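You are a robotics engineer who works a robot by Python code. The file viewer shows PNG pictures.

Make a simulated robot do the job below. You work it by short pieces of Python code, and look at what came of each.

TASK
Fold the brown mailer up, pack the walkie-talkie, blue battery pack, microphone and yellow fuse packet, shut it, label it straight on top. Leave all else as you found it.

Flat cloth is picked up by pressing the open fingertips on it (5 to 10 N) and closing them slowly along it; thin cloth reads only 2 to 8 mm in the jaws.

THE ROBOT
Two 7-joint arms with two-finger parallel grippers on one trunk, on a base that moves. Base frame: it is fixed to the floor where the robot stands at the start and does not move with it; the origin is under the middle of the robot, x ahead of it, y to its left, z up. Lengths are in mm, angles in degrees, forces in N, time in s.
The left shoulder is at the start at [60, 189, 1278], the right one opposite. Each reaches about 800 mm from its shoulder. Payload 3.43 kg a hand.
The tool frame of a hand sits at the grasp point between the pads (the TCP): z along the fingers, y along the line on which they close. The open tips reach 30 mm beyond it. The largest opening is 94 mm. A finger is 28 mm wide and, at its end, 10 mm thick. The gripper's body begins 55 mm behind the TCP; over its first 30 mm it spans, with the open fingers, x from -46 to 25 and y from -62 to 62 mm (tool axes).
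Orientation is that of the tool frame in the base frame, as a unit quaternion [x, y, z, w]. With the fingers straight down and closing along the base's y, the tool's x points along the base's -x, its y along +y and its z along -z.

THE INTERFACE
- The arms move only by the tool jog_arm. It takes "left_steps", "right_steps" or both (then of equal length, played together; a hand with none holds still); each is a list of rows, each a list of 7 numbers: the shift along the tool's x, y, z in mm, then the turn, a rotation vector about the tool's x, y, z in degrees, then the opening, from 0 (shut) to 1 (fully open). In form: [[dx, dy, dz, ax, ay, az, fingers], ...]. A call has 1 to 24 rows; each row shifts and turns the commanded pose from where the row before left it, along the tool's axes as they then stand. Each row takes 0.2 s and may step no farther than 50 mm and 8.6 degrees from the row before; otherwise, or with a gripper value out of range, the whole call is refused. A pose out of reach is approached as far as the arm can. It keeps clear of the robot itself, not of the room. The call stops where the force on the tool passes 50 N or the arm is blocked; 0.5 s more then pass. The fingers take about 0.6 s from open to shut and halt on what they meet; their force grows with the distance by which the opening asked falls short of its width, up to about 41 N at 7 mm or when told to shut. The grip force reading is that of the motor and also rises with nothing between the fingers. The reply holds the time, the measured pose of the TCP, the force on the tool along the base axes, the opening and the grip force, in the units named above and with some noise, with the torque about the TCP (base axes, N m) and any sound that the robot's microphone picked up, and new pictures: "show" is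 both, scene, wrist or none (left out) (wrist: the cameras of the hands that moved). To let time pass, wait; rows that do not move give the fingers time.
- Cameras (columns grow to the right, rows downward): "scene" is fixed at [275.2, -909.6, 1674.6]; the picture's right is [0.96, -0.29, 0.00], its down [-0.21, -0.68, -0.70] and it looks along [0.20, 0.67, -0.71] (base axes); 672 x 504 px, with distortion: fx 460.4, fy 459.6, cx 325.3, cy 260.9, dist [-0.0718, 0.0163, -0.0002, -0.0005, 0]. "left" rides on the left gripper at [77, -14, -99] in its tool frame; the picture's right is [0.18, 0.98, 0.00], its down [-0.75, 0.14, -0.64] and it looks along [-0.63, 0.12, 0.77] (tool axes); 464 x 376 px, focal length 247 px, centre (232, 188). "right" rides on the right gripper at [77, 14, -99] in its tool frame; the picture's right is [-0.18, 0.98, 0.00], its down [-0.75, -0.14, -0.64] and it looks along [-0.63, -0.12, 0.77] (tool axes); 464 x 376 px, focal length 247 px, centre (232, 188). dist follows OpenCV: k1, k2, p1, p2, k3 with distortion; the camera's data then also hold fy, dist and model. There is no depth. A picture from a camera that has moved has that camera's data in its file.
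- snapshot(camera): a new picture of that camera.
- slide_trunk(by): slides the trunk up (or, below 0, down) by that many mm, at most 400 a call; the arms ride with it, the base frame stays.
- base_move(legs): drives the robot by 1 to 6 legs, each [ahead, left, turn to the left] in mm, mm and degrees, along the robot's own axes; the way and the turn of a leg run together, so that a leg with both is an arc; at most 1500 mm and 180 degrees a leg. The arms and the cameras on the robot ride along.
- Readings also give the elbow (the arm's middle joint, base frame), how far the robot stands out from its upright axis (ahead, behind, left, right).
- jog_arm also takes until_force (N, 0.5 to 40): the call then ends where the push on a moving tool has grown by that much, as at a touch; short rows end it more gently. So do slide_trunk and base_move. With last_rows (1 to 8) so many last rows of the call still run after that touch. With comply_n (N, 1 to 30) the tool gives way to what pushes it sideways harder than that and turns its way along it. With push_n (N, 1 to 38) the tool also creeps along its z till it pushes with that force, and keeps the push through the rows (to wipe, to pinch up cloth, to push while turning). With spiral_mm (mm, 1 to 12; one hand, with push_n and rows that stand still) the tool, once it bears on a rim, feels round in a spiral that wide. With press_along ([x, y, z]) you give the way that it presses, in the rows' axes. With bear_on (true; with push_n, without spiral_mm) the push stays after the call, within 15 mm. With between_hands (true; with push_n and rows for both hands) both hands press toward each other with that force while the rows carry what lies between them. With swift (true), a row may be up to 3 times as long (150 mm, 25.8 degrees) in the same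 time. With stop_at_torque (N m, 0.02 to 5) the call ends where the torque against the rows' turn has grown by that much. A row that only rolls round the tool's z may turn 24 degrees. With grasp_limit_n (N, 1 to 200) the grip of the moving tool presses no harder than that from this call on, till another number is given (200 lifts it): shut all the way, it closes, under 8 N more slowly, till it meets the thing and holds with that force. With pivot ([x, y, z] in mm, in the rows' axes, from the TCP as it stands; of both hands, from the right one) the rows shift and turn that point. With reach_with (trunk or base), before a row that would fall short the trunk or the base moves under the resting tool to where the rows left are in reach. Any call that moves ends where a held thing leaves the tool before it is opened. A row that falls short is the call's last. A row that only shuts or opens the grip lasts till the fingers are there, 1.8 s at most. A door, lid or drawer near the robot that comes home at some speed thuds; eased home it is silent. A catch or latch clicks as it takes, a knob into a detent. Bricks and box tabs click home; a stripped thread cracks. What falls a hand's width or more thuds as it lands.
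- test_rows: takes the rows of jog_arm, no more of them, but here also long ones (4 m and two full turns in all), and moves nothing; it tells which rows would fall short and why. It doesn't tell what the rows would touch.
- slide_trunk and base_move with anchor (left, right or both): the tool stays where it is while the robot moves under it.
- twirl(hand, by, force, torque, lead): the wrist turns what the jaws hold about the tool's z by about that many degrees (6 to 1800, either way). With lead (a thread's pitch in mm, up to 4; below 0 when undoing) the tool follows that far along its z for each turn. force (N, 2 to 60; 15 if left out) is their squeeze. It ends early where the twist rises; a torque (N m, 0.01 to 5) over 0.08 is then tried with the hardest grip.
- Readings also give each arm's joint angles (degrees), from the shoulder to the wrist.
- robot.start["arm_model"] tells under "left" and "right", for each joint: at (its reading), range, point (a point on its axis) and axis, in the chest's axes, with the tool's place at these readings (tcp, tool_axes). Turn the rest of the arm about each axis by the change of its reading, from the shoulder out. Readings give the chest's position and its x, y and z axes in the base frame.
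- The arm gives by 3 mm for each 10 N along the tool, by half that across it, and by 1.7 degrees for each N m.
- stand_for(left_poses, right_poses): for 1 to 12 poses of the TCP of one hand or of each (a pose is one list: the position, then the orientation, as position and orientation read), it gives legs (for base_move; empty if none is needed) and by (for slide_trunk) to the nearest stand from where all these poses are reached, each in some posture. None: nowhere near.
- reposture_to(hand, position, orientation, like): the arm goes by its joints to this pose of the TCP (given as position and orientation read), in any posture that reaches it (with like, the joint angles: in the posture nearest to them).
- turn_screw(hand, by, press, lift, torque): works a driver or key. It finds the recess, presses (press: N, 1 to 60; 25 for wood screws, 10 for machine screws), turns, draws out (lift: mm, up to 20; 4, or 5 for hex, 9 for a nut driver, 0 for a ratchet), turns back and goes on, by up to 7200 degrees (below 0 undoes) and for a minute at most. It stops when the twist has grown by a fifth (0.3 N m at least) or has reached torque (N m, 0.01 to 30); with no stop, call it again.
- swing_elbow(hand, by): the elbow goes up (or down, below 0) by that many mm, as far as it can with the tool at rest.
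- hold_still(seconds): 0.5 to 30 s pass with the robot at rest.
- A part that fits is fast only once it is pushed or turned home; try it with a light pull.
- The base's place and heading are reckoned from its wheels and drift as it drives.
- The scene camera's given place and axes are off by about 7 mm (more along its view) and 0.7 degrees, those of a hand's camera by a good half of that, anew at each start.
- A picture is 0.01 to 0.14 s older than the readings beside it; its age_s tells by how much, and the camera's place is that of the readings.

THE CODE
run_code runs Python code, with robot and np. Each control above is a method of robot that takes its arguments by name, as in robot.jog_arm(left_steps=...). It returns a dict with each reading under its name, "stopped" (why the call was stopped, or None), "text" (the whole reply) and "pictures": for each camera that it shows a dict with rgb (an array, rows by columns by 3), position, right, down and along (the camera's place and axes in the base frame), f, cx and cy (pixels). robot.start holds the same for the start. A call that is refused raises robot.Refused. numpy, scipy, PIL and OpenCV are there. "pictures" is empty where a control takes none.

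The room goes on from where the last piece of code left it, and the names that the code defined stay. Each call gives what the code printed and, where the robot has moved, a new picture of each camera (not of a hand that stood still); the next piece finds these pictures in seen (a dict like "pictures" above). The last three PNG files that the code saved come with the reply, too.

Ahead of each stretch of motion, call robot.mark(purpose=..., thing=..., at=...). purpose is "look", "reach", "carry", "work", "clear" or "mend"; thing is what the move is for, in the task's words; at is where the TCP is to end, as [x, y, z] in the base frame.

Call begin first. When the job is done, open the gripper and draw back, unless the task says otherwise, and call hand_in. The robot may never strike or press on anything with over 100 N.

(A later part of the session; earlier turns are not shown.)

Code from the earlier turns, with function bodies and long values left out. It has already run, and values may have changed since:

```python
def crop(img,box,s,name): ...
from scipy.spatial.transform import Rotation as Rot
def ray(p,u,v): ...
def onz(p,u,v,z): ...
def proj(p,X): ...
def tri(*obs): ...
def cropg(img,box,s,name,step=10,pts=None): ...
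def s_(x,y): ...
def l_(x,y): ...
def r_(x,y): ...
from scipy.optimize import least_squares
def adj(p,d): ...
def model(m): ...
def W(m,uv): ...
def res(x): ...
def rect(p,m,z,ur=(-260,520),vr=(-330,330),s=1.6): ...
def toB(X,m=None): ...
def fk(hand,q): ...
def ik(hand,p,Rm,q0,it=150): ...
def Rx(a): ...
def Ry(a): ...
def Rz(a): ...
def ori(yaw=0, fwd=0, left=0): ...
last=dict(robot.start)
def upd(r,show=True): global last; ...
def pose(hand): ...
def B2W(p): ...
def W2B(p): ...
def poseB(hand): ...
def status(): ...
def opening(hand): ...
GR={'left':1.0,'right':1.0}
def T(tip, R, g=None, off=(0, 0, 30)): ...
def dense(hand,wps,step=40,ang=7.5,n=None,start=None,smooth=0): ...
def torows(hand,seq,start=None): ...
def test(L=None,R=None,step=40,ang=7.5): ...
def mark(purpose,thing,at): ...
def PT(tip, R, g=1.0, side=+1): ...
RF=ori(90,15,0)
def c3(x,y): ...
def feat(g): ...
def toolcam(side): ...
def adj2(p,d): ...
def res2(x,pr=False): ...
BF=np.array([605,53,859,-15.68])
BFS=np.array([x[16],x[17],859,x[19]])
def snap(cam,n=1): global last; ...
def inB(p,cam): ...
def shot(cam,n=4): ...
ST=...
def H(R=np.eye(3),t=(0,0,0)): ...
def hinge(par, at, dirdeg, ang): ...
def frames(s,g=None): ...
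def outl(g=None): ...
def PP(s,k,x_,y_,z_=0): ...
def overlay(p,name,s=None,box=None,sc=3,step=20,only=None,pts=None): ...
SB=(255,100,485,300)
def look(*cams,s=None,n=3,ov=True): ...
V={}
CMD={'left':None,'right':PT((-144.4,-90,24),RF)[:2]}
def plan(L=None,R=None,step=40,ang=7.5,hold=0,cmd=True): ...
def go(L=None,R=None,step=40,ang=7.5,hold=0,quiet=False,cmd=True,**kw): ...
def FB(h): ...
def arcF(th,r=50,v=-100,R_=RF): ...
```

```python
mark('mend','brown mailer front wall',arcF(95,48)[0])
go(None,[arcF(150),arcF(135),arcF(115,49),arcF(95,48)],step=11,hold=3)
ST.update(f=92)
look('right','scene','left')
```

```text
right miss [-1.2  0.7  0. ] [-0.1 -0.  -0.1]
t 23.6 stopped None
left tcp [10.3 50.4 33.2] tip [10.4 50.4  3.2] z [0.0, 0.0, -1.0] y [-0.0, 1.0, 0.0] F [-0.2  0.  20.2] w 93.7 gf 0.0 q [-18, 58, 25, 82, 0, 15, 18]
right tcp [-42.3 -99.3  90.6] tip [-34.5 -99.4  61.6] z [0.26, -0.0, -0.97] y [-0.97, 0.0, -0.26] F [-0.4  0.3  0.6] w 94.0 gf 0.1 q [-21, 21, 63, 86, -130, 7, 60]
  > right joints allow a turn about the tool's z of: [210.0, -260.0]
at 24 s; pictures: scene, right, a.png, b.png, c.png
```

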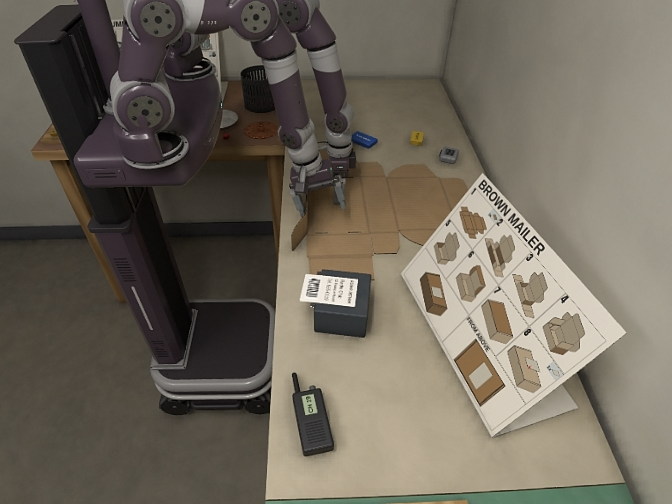

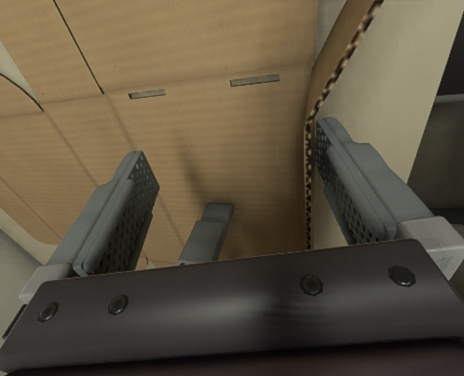

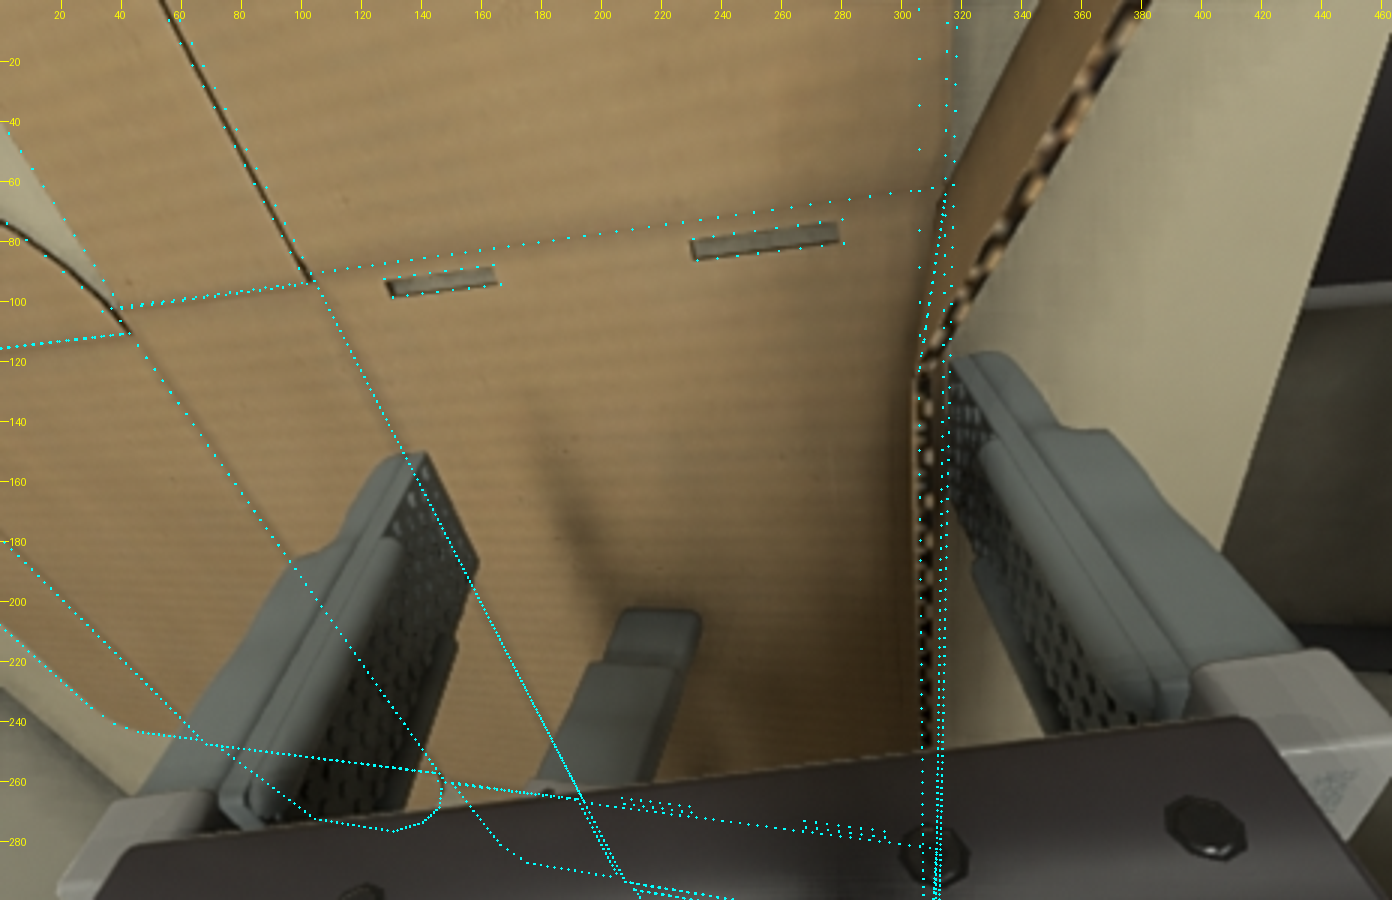

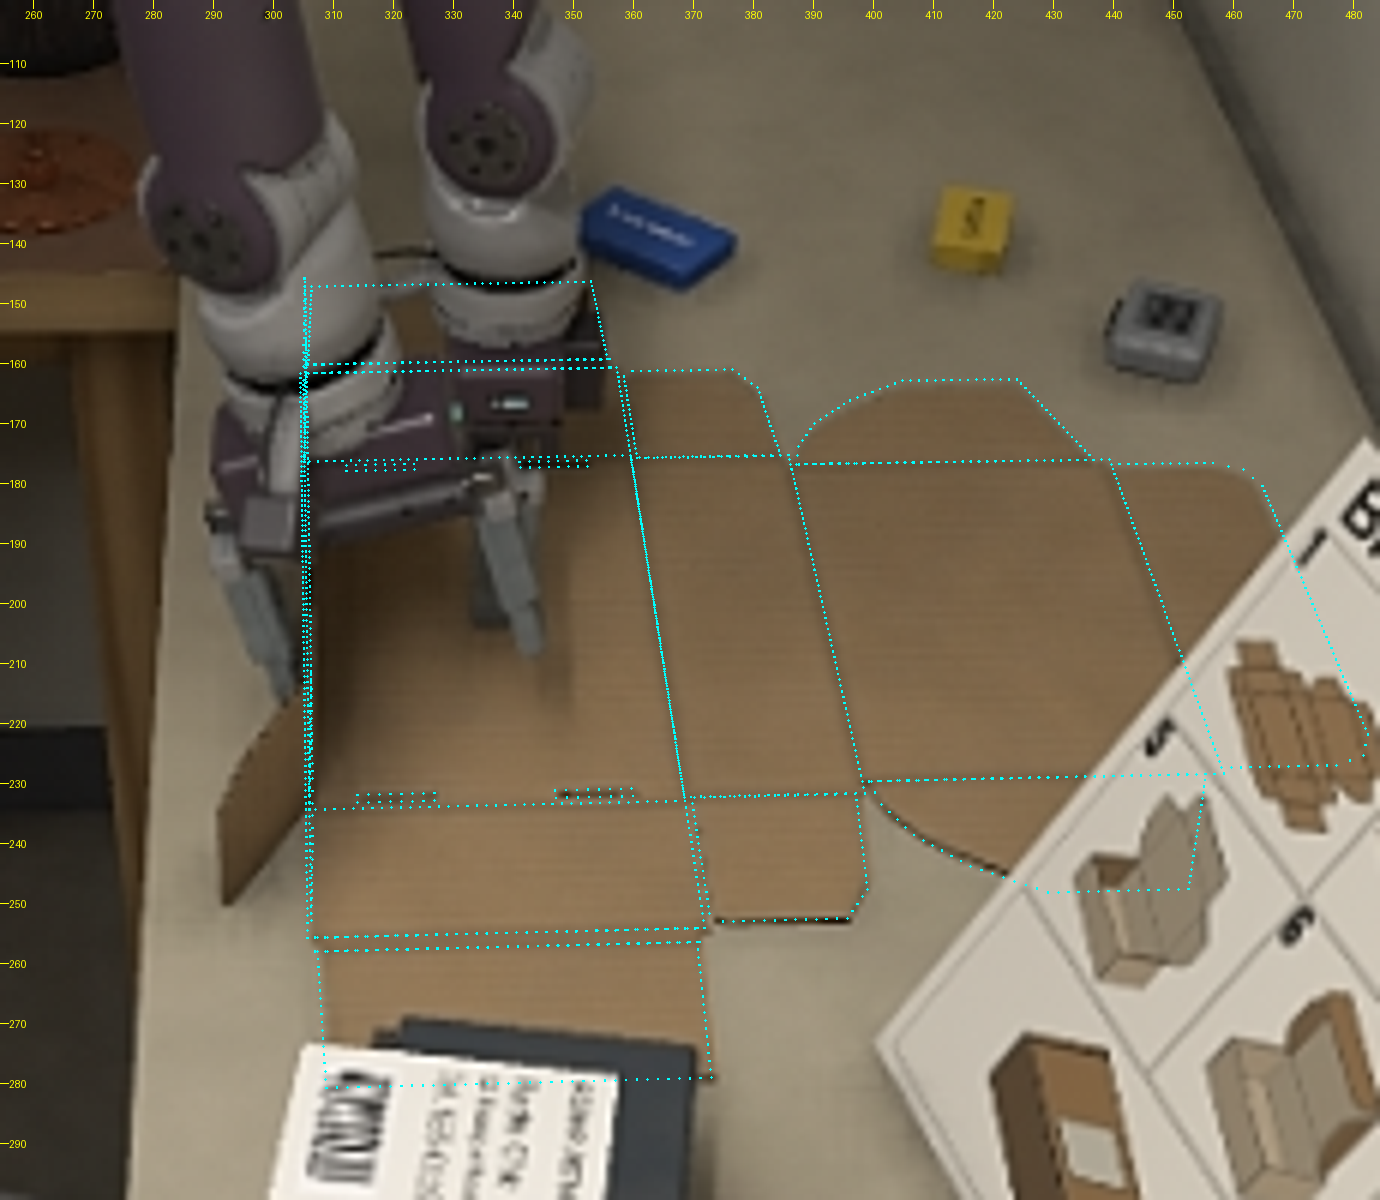

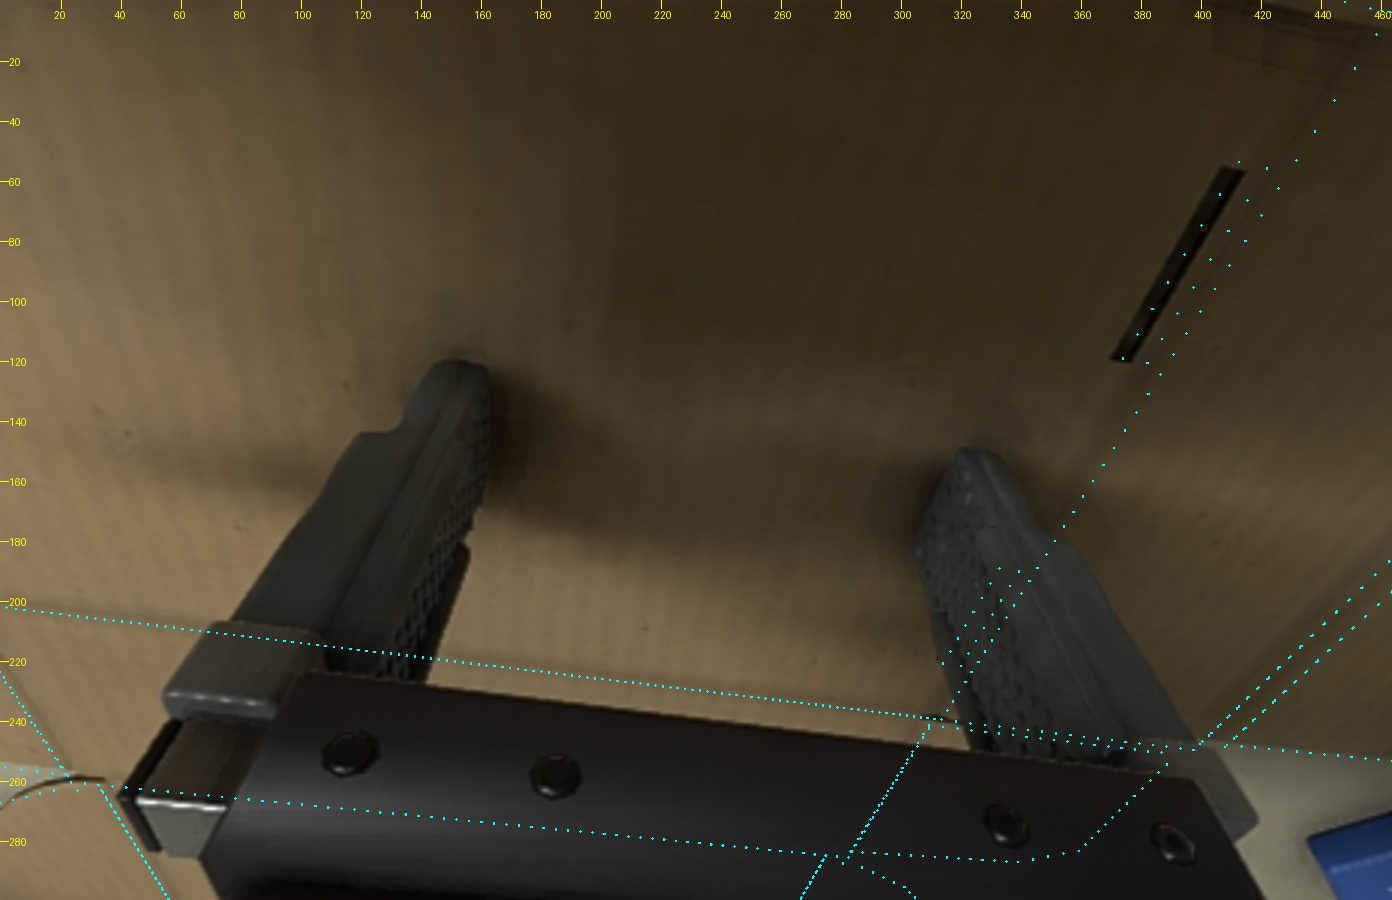

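```python
ST.update(f=88,eFR=-28,eFL=-28)
R90=ori(90,0,0)
def JU(uf,un,vc,w,R_=R90): return T(((uf+un)/2,vc,w),R_,(uf-un)/94)
hx,hy=-80,-127.7
wp=[T((-45,-104,100),ori(90,10,0),0.9),T((-95,-130,98),ori(90,3,0),0.3),JU(-136,-137,-154,85),JU(-136,-137,-154,32)]
sw=[]
for psi,rr,un in ((-30,51,-114),(0,50,-98),(30,50,-96),(60,50,-96),(90,50,-95),(118,51,-92)):
    uc,vc=hx+rr*np.sin(np.radians(psi)),hy-rr*np.cos(np.radians(psi))
    sw.append(JU(uc-7.5,un,vc,32))
sw+=[JU(-53,-87,-88,32),JU(-66,-84,-84,32),JU(-74.5,-82.5,-84,32)]
test(None,wp+sw,step=25)
mark('reach','brown mailer front ear',wp[-1][0])
go(None,wp,step=28)
look('right','scene')
```

```text
{'right': 15}
every row is in reach
right miss [-1.3 -1.1 -0.7] [-0.2 -0.   0.2]
t 25.5 stopped None
left tcp [10.4 50.4 33.2] tip [10.4 50.4  3.2] z [0.0, 0.0, -1.0] y [-0.0, 1.0, 0.0] F [ 0.6 -0.2 17.5] w 93.7 gf 0.1 q [-18, 58, 25, 82, 0, 15, 18]
right tcp [-137.8 -155.1   61.3] tip [-137.8 -155.2   31.3] z [0.0, -0.0, -1.0] y [-1.0, -0.0, -0.0] F [0.  0.  0.6] w 0.2 gf 32.2 q [-12, 18, 71, 91, -123, 0, 45]
  > right joints allow a turn about the tool's z of: [360.0, -250.0]
at 25 s; pictures: scene, right, a.png, b.png
```

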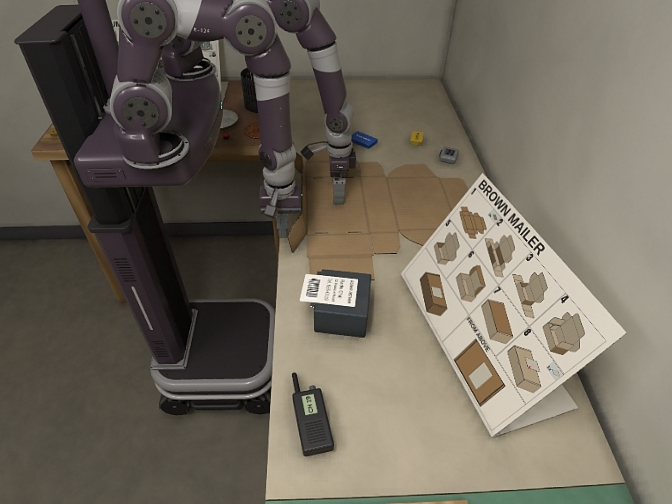

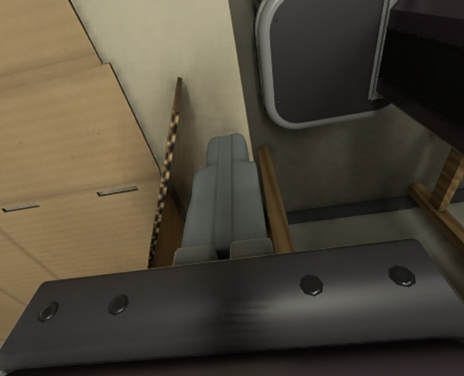

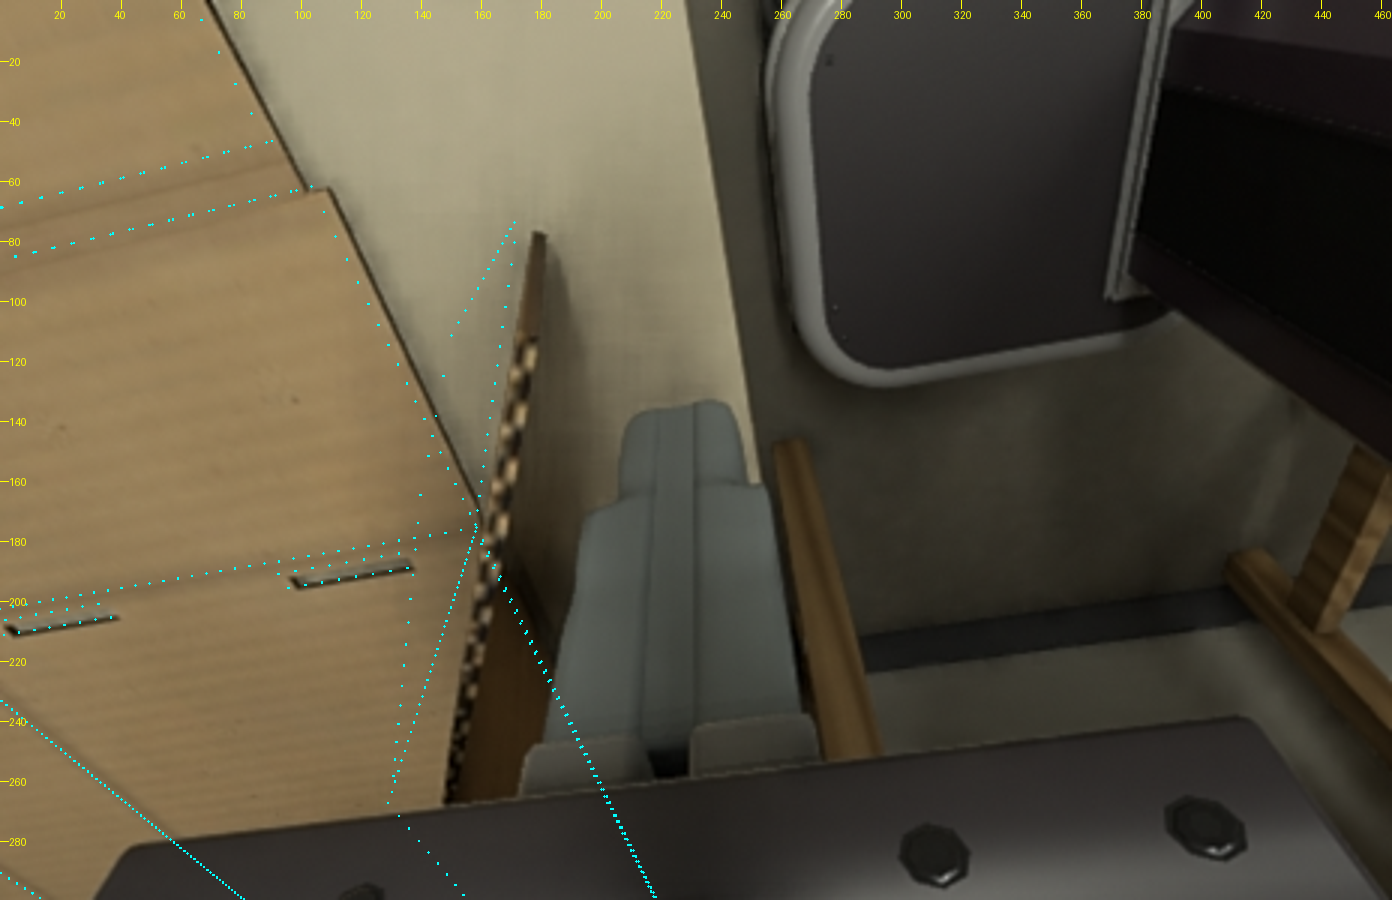

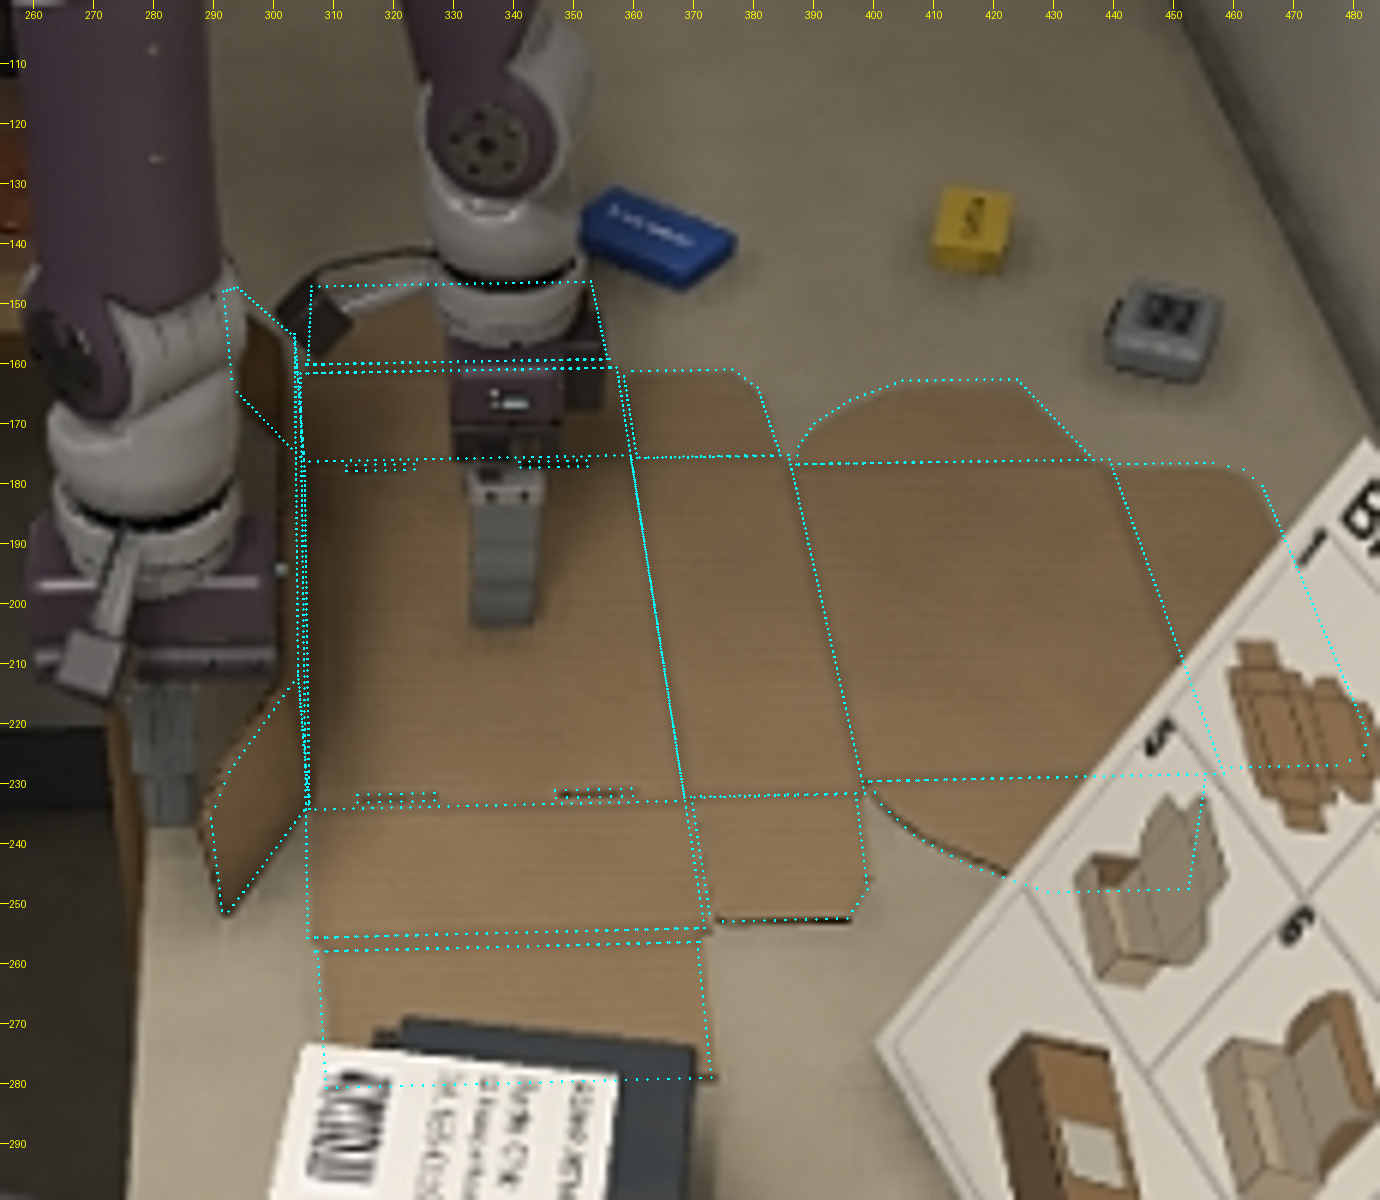

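```python
mark('work','brown mailer front ear',sw[-1][0])
go(None,sw[:-2],step=13,hold=1)
ST.update(f=86,eFR=150)
look('right')
```

```text
right miss [ -6.2 -76.4  -1.4] [-1.1  0.1 -1. ]
t 27.4 stopped stopped in row 8 (left hand): the force on the tool passed its limit at 62 N (the readings are from after the stop); the commanded pose is now the measured one
left tcp [14.1 51.1 34.4] tip [14.3 50.5  4.4] z [0.01, -0.02, -1.0] y [-0.0, 1.0, -0.02] F [ 1.3 -0.2  1. ] w 93.7 gf 0.1 q [-17, 57, 25, 82, 4, 15, 14]
right tcp [ -76.2 -164.4   60.6] tip [ -76.3 -165.    30.6] z [-0.0, -0.02, -1.0] y [-1.0, 0.02, 0.0] F [ 0.2  0.2 -0.2] w 55.1 gf 0.1 q [-8, 42, 36, 103, -122, 1, 41]
  > right joints allow a turn about the tool's z of: [240.0, -250.0]
  > stops so far: 1, the hardest at 62 N
  > stopped in row 8 (left hand): the force on the tool passed its limit at 62 N (the readings are from after the stop); the commanded pose is now the measured one
at 28 s; hardest force stop 62 N; pictures: scene, right, left, a.png
```

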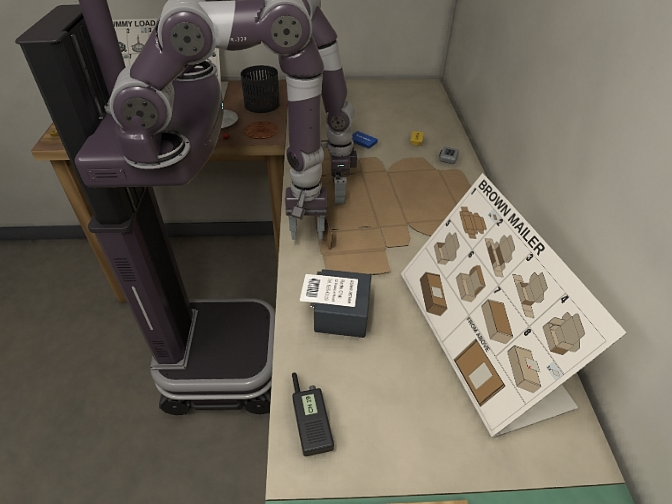

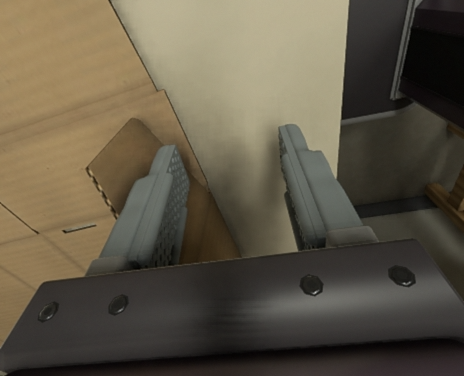

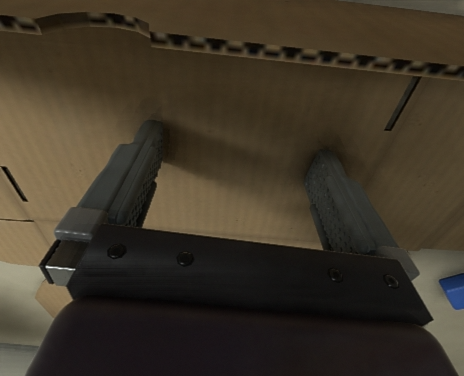

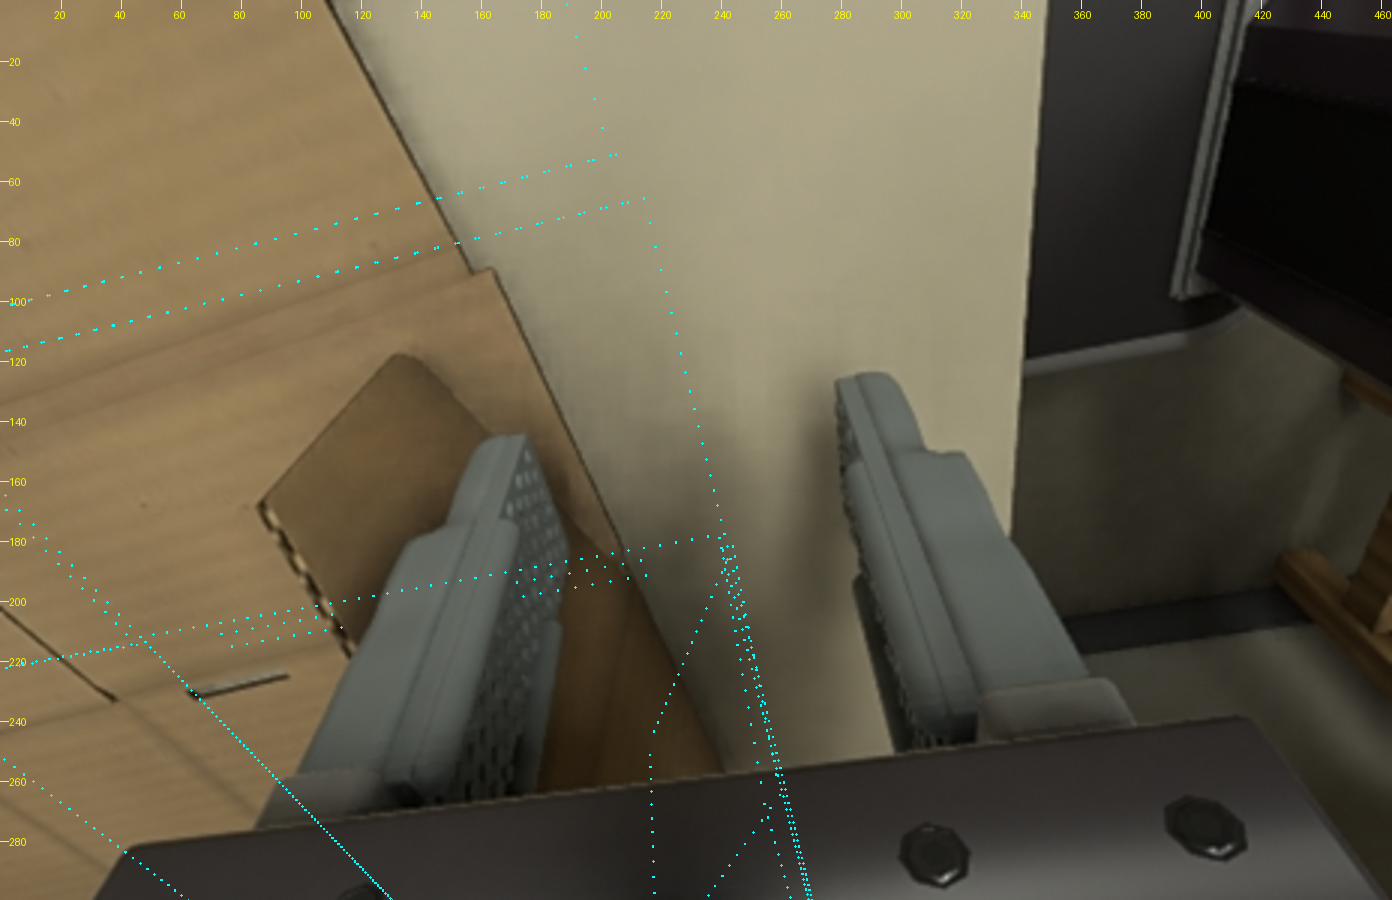

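```python
CMD['left']=None;CMD['right']=None;GR['right']=55/94
ST.update(f=105,eFR=5,u=18,v=5,yaw=6)
look('right','left','scene')
```

```text
at 28 s; pictures: a.png, b.png, c.png
```

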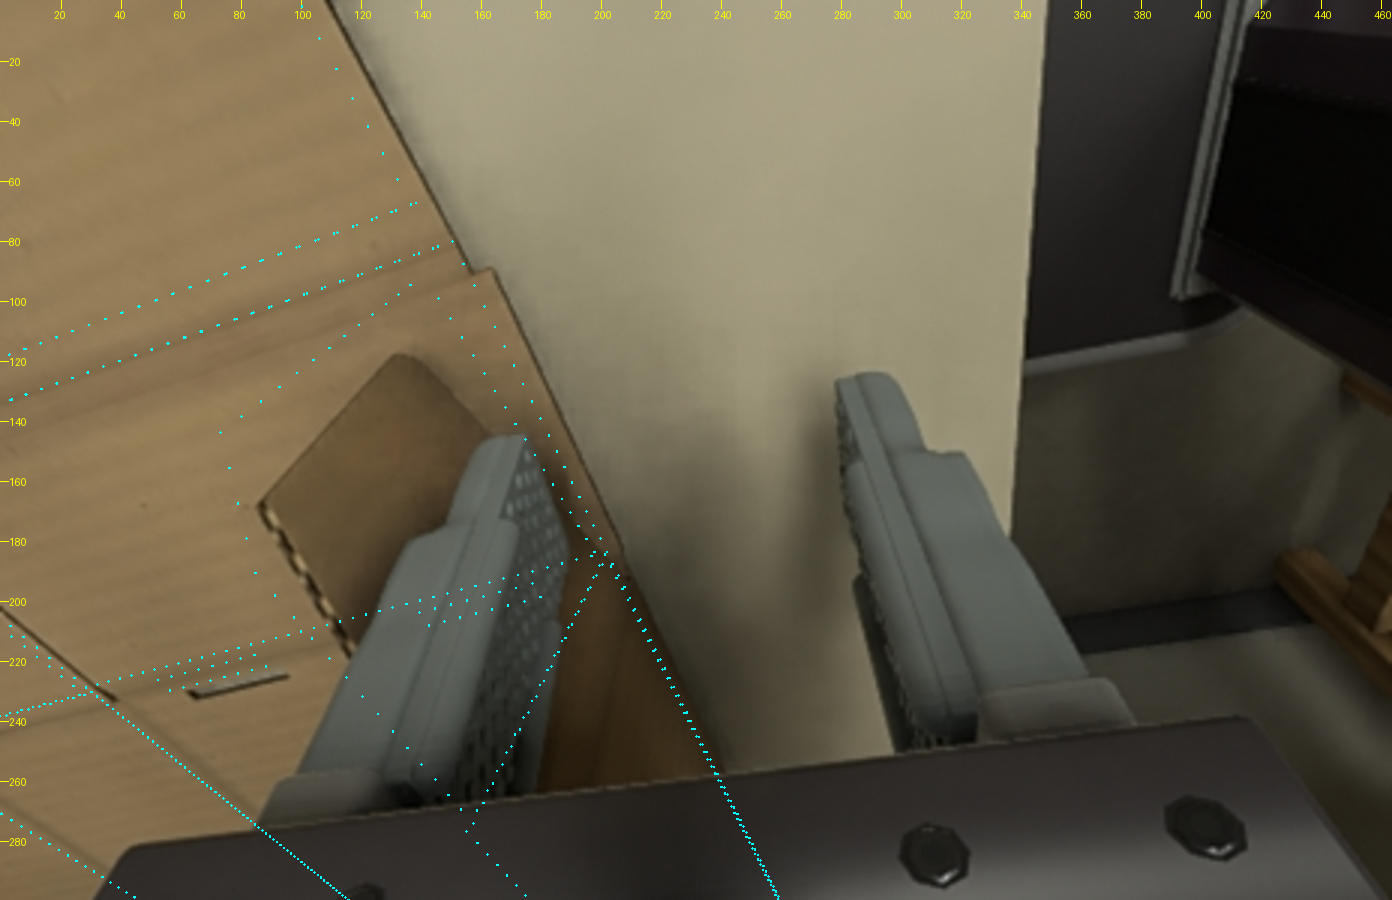

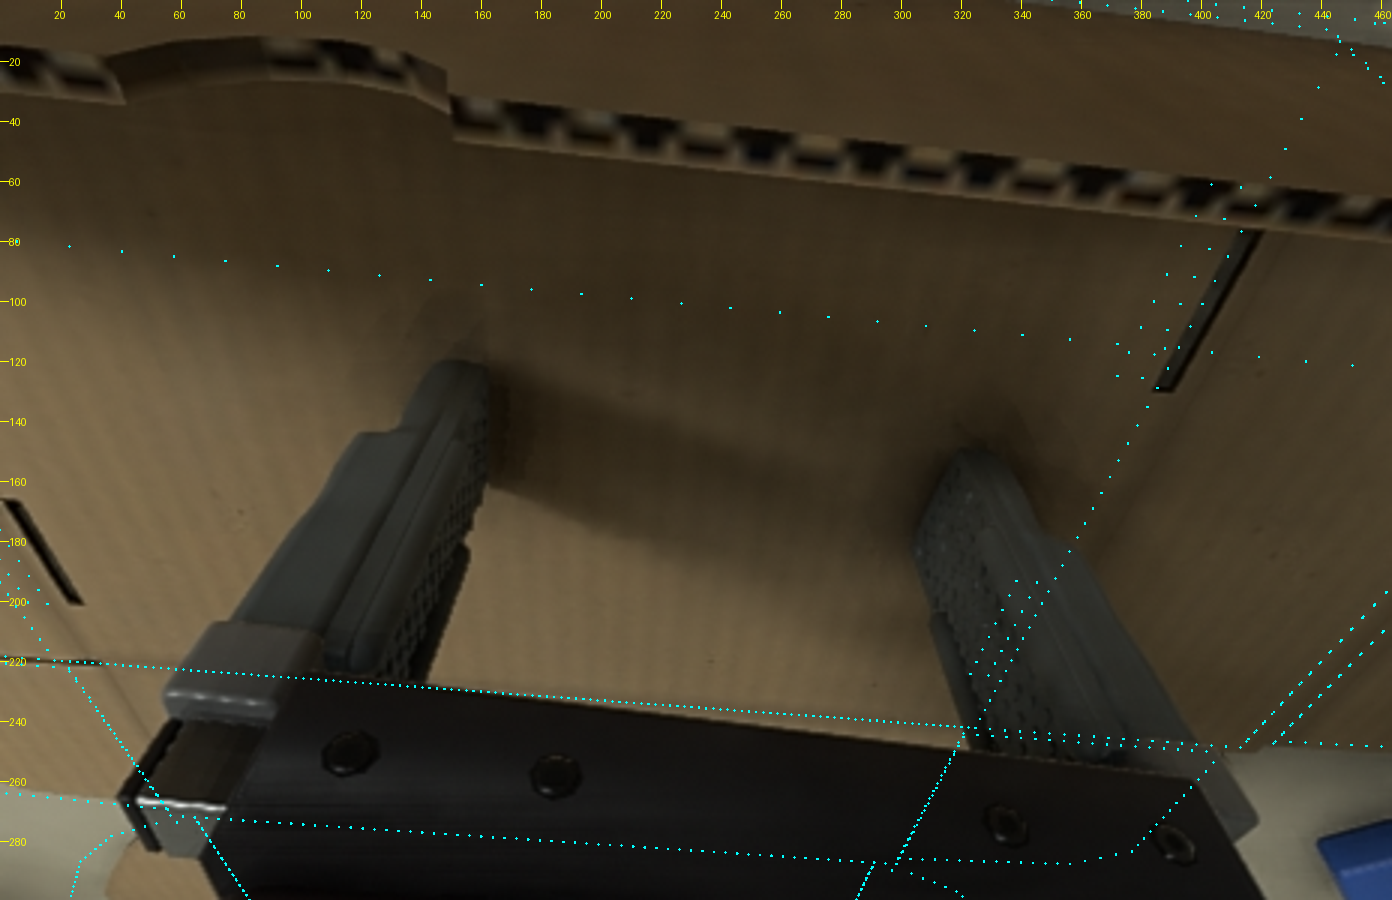

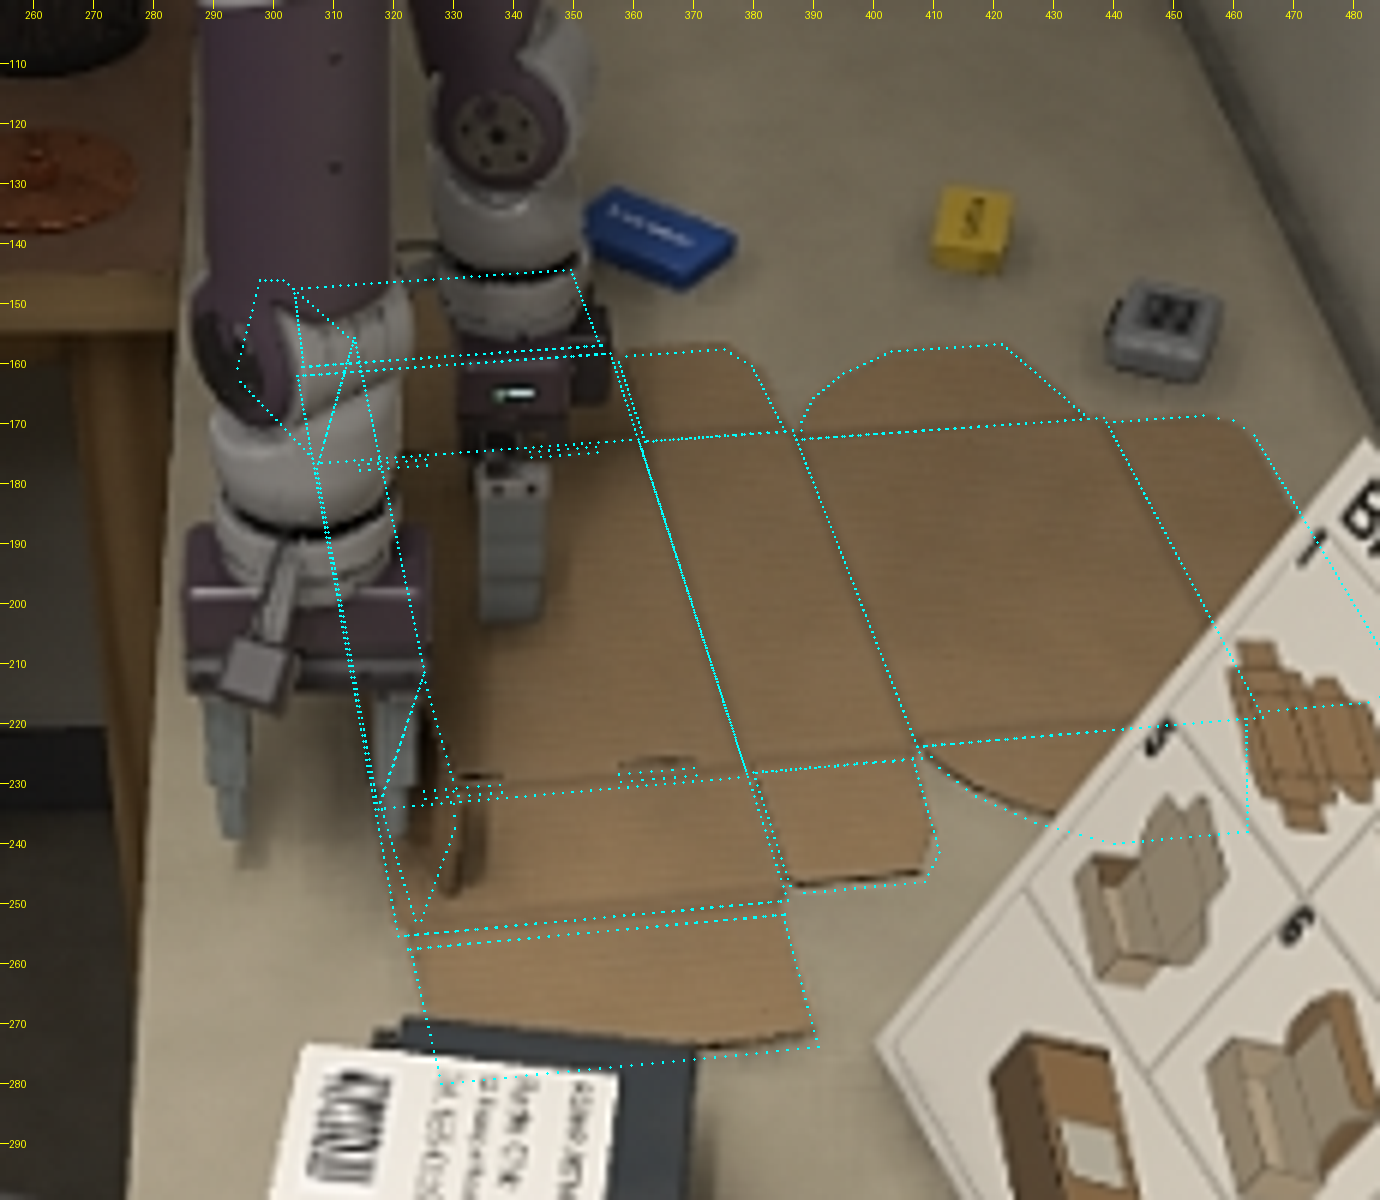

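```python
FT={}
for S,sg in (('L',1),('R',-1)):
    for Fb,su in (('f',-1),('b',1)):
        FT['s'+S+Fb+'0']=('base',su*59.7,sg*121.7,1.5);FT['s'+S+Fb+'1']=('base',su*26.3,sg*121.7,1.5);FT['g'+Fb.upper()+S]=('base',su*83.4,sg*126,1.5)
def pix(cam,x_,y_): return (x_/6+SB[0]-.5,y_/6+SB[1]-.5) if cam=='scene' else (x_/3-.5,y_/3-.5)
def fit(obs,keys,prior=None,upd_=True):
    # obs: (camera, feature, x, y in the enlarged picture)
    def rs(z):
        s=dict(ST);s.update(zip(keys,z));r=[]
        for cam,f,x_,y_ in obs:
            f=FT[f] if isinstance(f,str) else f
            r+=list(proj(V[cam],PP(s,*f))[0]-pix(cam,x_,y_))
        return np.r_[r,(z-np.array([ST[k] for k in keys]))*0.02]
    so=least_squares(rs,[ST[k] for k in keys],loss='soft_l1')
    print({k:round(v,1) for k,v in zip(keys,so.x)},'res',np.round(so.fun[:2*len(obs)],1).tolist())
    if upd_: ST.update(zip(keys,map(float,so.x)))
fit([('right','gBR',117,700),('right','sRb1',288,676),('right','sRb0',192,696),('right',('sR',78,-82.5,1.5),492,268),
     ('left','sLf1',1163,391),('left','sRb1',10,499),('left','sRb0',76,604),('left',('f',77,10.5,1.5),122,104),('left',('f',77,-10.5,1.5),452,140),
     ('right',('eFR',77,-60,-1.5),270,502),('right',('eFR',76,-5,-1.5),402,353)],['u','v','yaw','w','f','eFR'])
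```

```text
{'u': np.float64(18.3), 'v': np.float64(13.3), 'yaw': np.float64(5.3), 'w': np.float64(-1.4), 'f': np.float64(96.0), 'eFR': np.float64(17.1)} res [-2.1, 1.3, -2.1, -0.4, -1.9, 0.5, -1.8, 5.0, -0.0, -0.3, -1.8, -1.9, -1.7, -1.3, 8.3, -0.2, 0.0, -0.6, -3.7, 0.0, 1.5, -0.6]
at 28 s; pictures: none, as the robot has not moved
```

```python
def rebase(u=None,v=None,yaw=None):
    global BF,BFS
    u=ST['u'] if u is None else u;v=ST['v'] if v is None else v;yaw=ST['yaw'] if yaw is None else yaw
    d=np.array([u,v,0.]);Rm=Rz(yaw).T
    BF=np.r_[BF[:3]+Rz(BF[3])@d,BF[3]+yaw];BFS=np.r_[BFS[:3]+Rz(BFS[3])@d,BFS[3]+yaw]
    for h in CMD:
        if CMD[h] is not None: CMD[h]=(Rm@(CMD[h][0]-d),Rm@CMD[h][1])
    for q in V.values():
        q['position']=Rm@(q['position']-d)
        for k in ('right','down','along'): q[k]=Rm@q[k]
    o=Rm@(np.array([ST['u'],ST['v'],0])-d);ST.update(u=float(o[0]),v=float(o[1]),yaw=ST['yaw']-yaw)
    print('BF',BF)
ST.update(u=18,v=11,yaw=5.5,w=0);rebase();status()
RL=ori(-90,0,0)
pl_,Rl_=poseB('left')
Lw=[(pl_+[0,0,7],Rl_,1),T((-8,34,14),ori(-50,0,0),1),T((-21,30,10),RL,1)]
Rw=[JU(-103,-130,-176,28)]
test(Lw,Rw)
mark('mend','brown mailer',Lw[-1][0])
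go(Lw,Rw)
ST.update(f=86,eFR=-10)
look('right','left','scene')
```

```text
BF [625.3  58.7 859.  -10.2]
t 27.4 stopped stopped in row 8 (left hand): the force on the tool passed its limit at 62 N (the readings are from after the stop); the commanded pose is now the measured one
left tcp [-0.  40.3 34.4] tip [ 0.1 39.7  4.4] z [0.0, -0.02, -1.0] y [0.09, 1.0, -0.02] F [ 1.3 -0.3  1. ] w 93.7 gf 0.1 q [-17, 57, 25, 82, 4, 15, 14]
right tcp [-110.6 -165.6   60.6] tip [-110.7 -166.1   30.6] z [-0.0, -0.02, -1.0] y [-0.99, 0.11, 0.0] F [ 0.2  0.1 -0.2] w 55.1 gf 0.1 q [-8, 42, 36, 103, -122, 1, 41]
  > right joints allow a turn about the tool's z of: [240.0, -250.0]
  > stops so far: 1, the hardest at 62 N
  > stopped in row 8 (left hand): the force on the tool passed its limit at 62 N (the readings are from after the stop); the commanded pose is now the measured one
{'left': 12, 'right': 12}
every row is in reach
left miss [-2.3 -0.2  2.3] [-0.2 -0.1  0. ]
right miss [0.2 0.8 1.8] [0.2 0.3 0. ]
t 31.2 stopped None
left tcp [-23.3  29.8  42.3] tip [-23.3  29.7  12.3] z [0.0, -0.0, -1.0] y [1.0, 0.0, 0.0] F [ 0.9 -0.  -0.1] w 93.6 gf 0.1 q [-20, 54, 28, 85, 0, 13, -64]
right tcp [-116.3 -175.2   59.8] tip [-116.4 -175.1   29.8] z [-0.0, 0.0, -1.0] y [-1.0, -0.0, 0.0] F [-0.5  0.   0.3] w 26.7 gf 0.0 q [-6, 37, 44, 99, -126, 0, 36]
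  > left joints allow a turn about the tool's z of: [100.0, -230.0]
  > right joints allow a turn about the tool's z of: [360.0, -240.0]
  > stops so far: 1, the hardest at 62 N
at 31 s; pictures: scene, right, left, a.png, b.png, c.png
```

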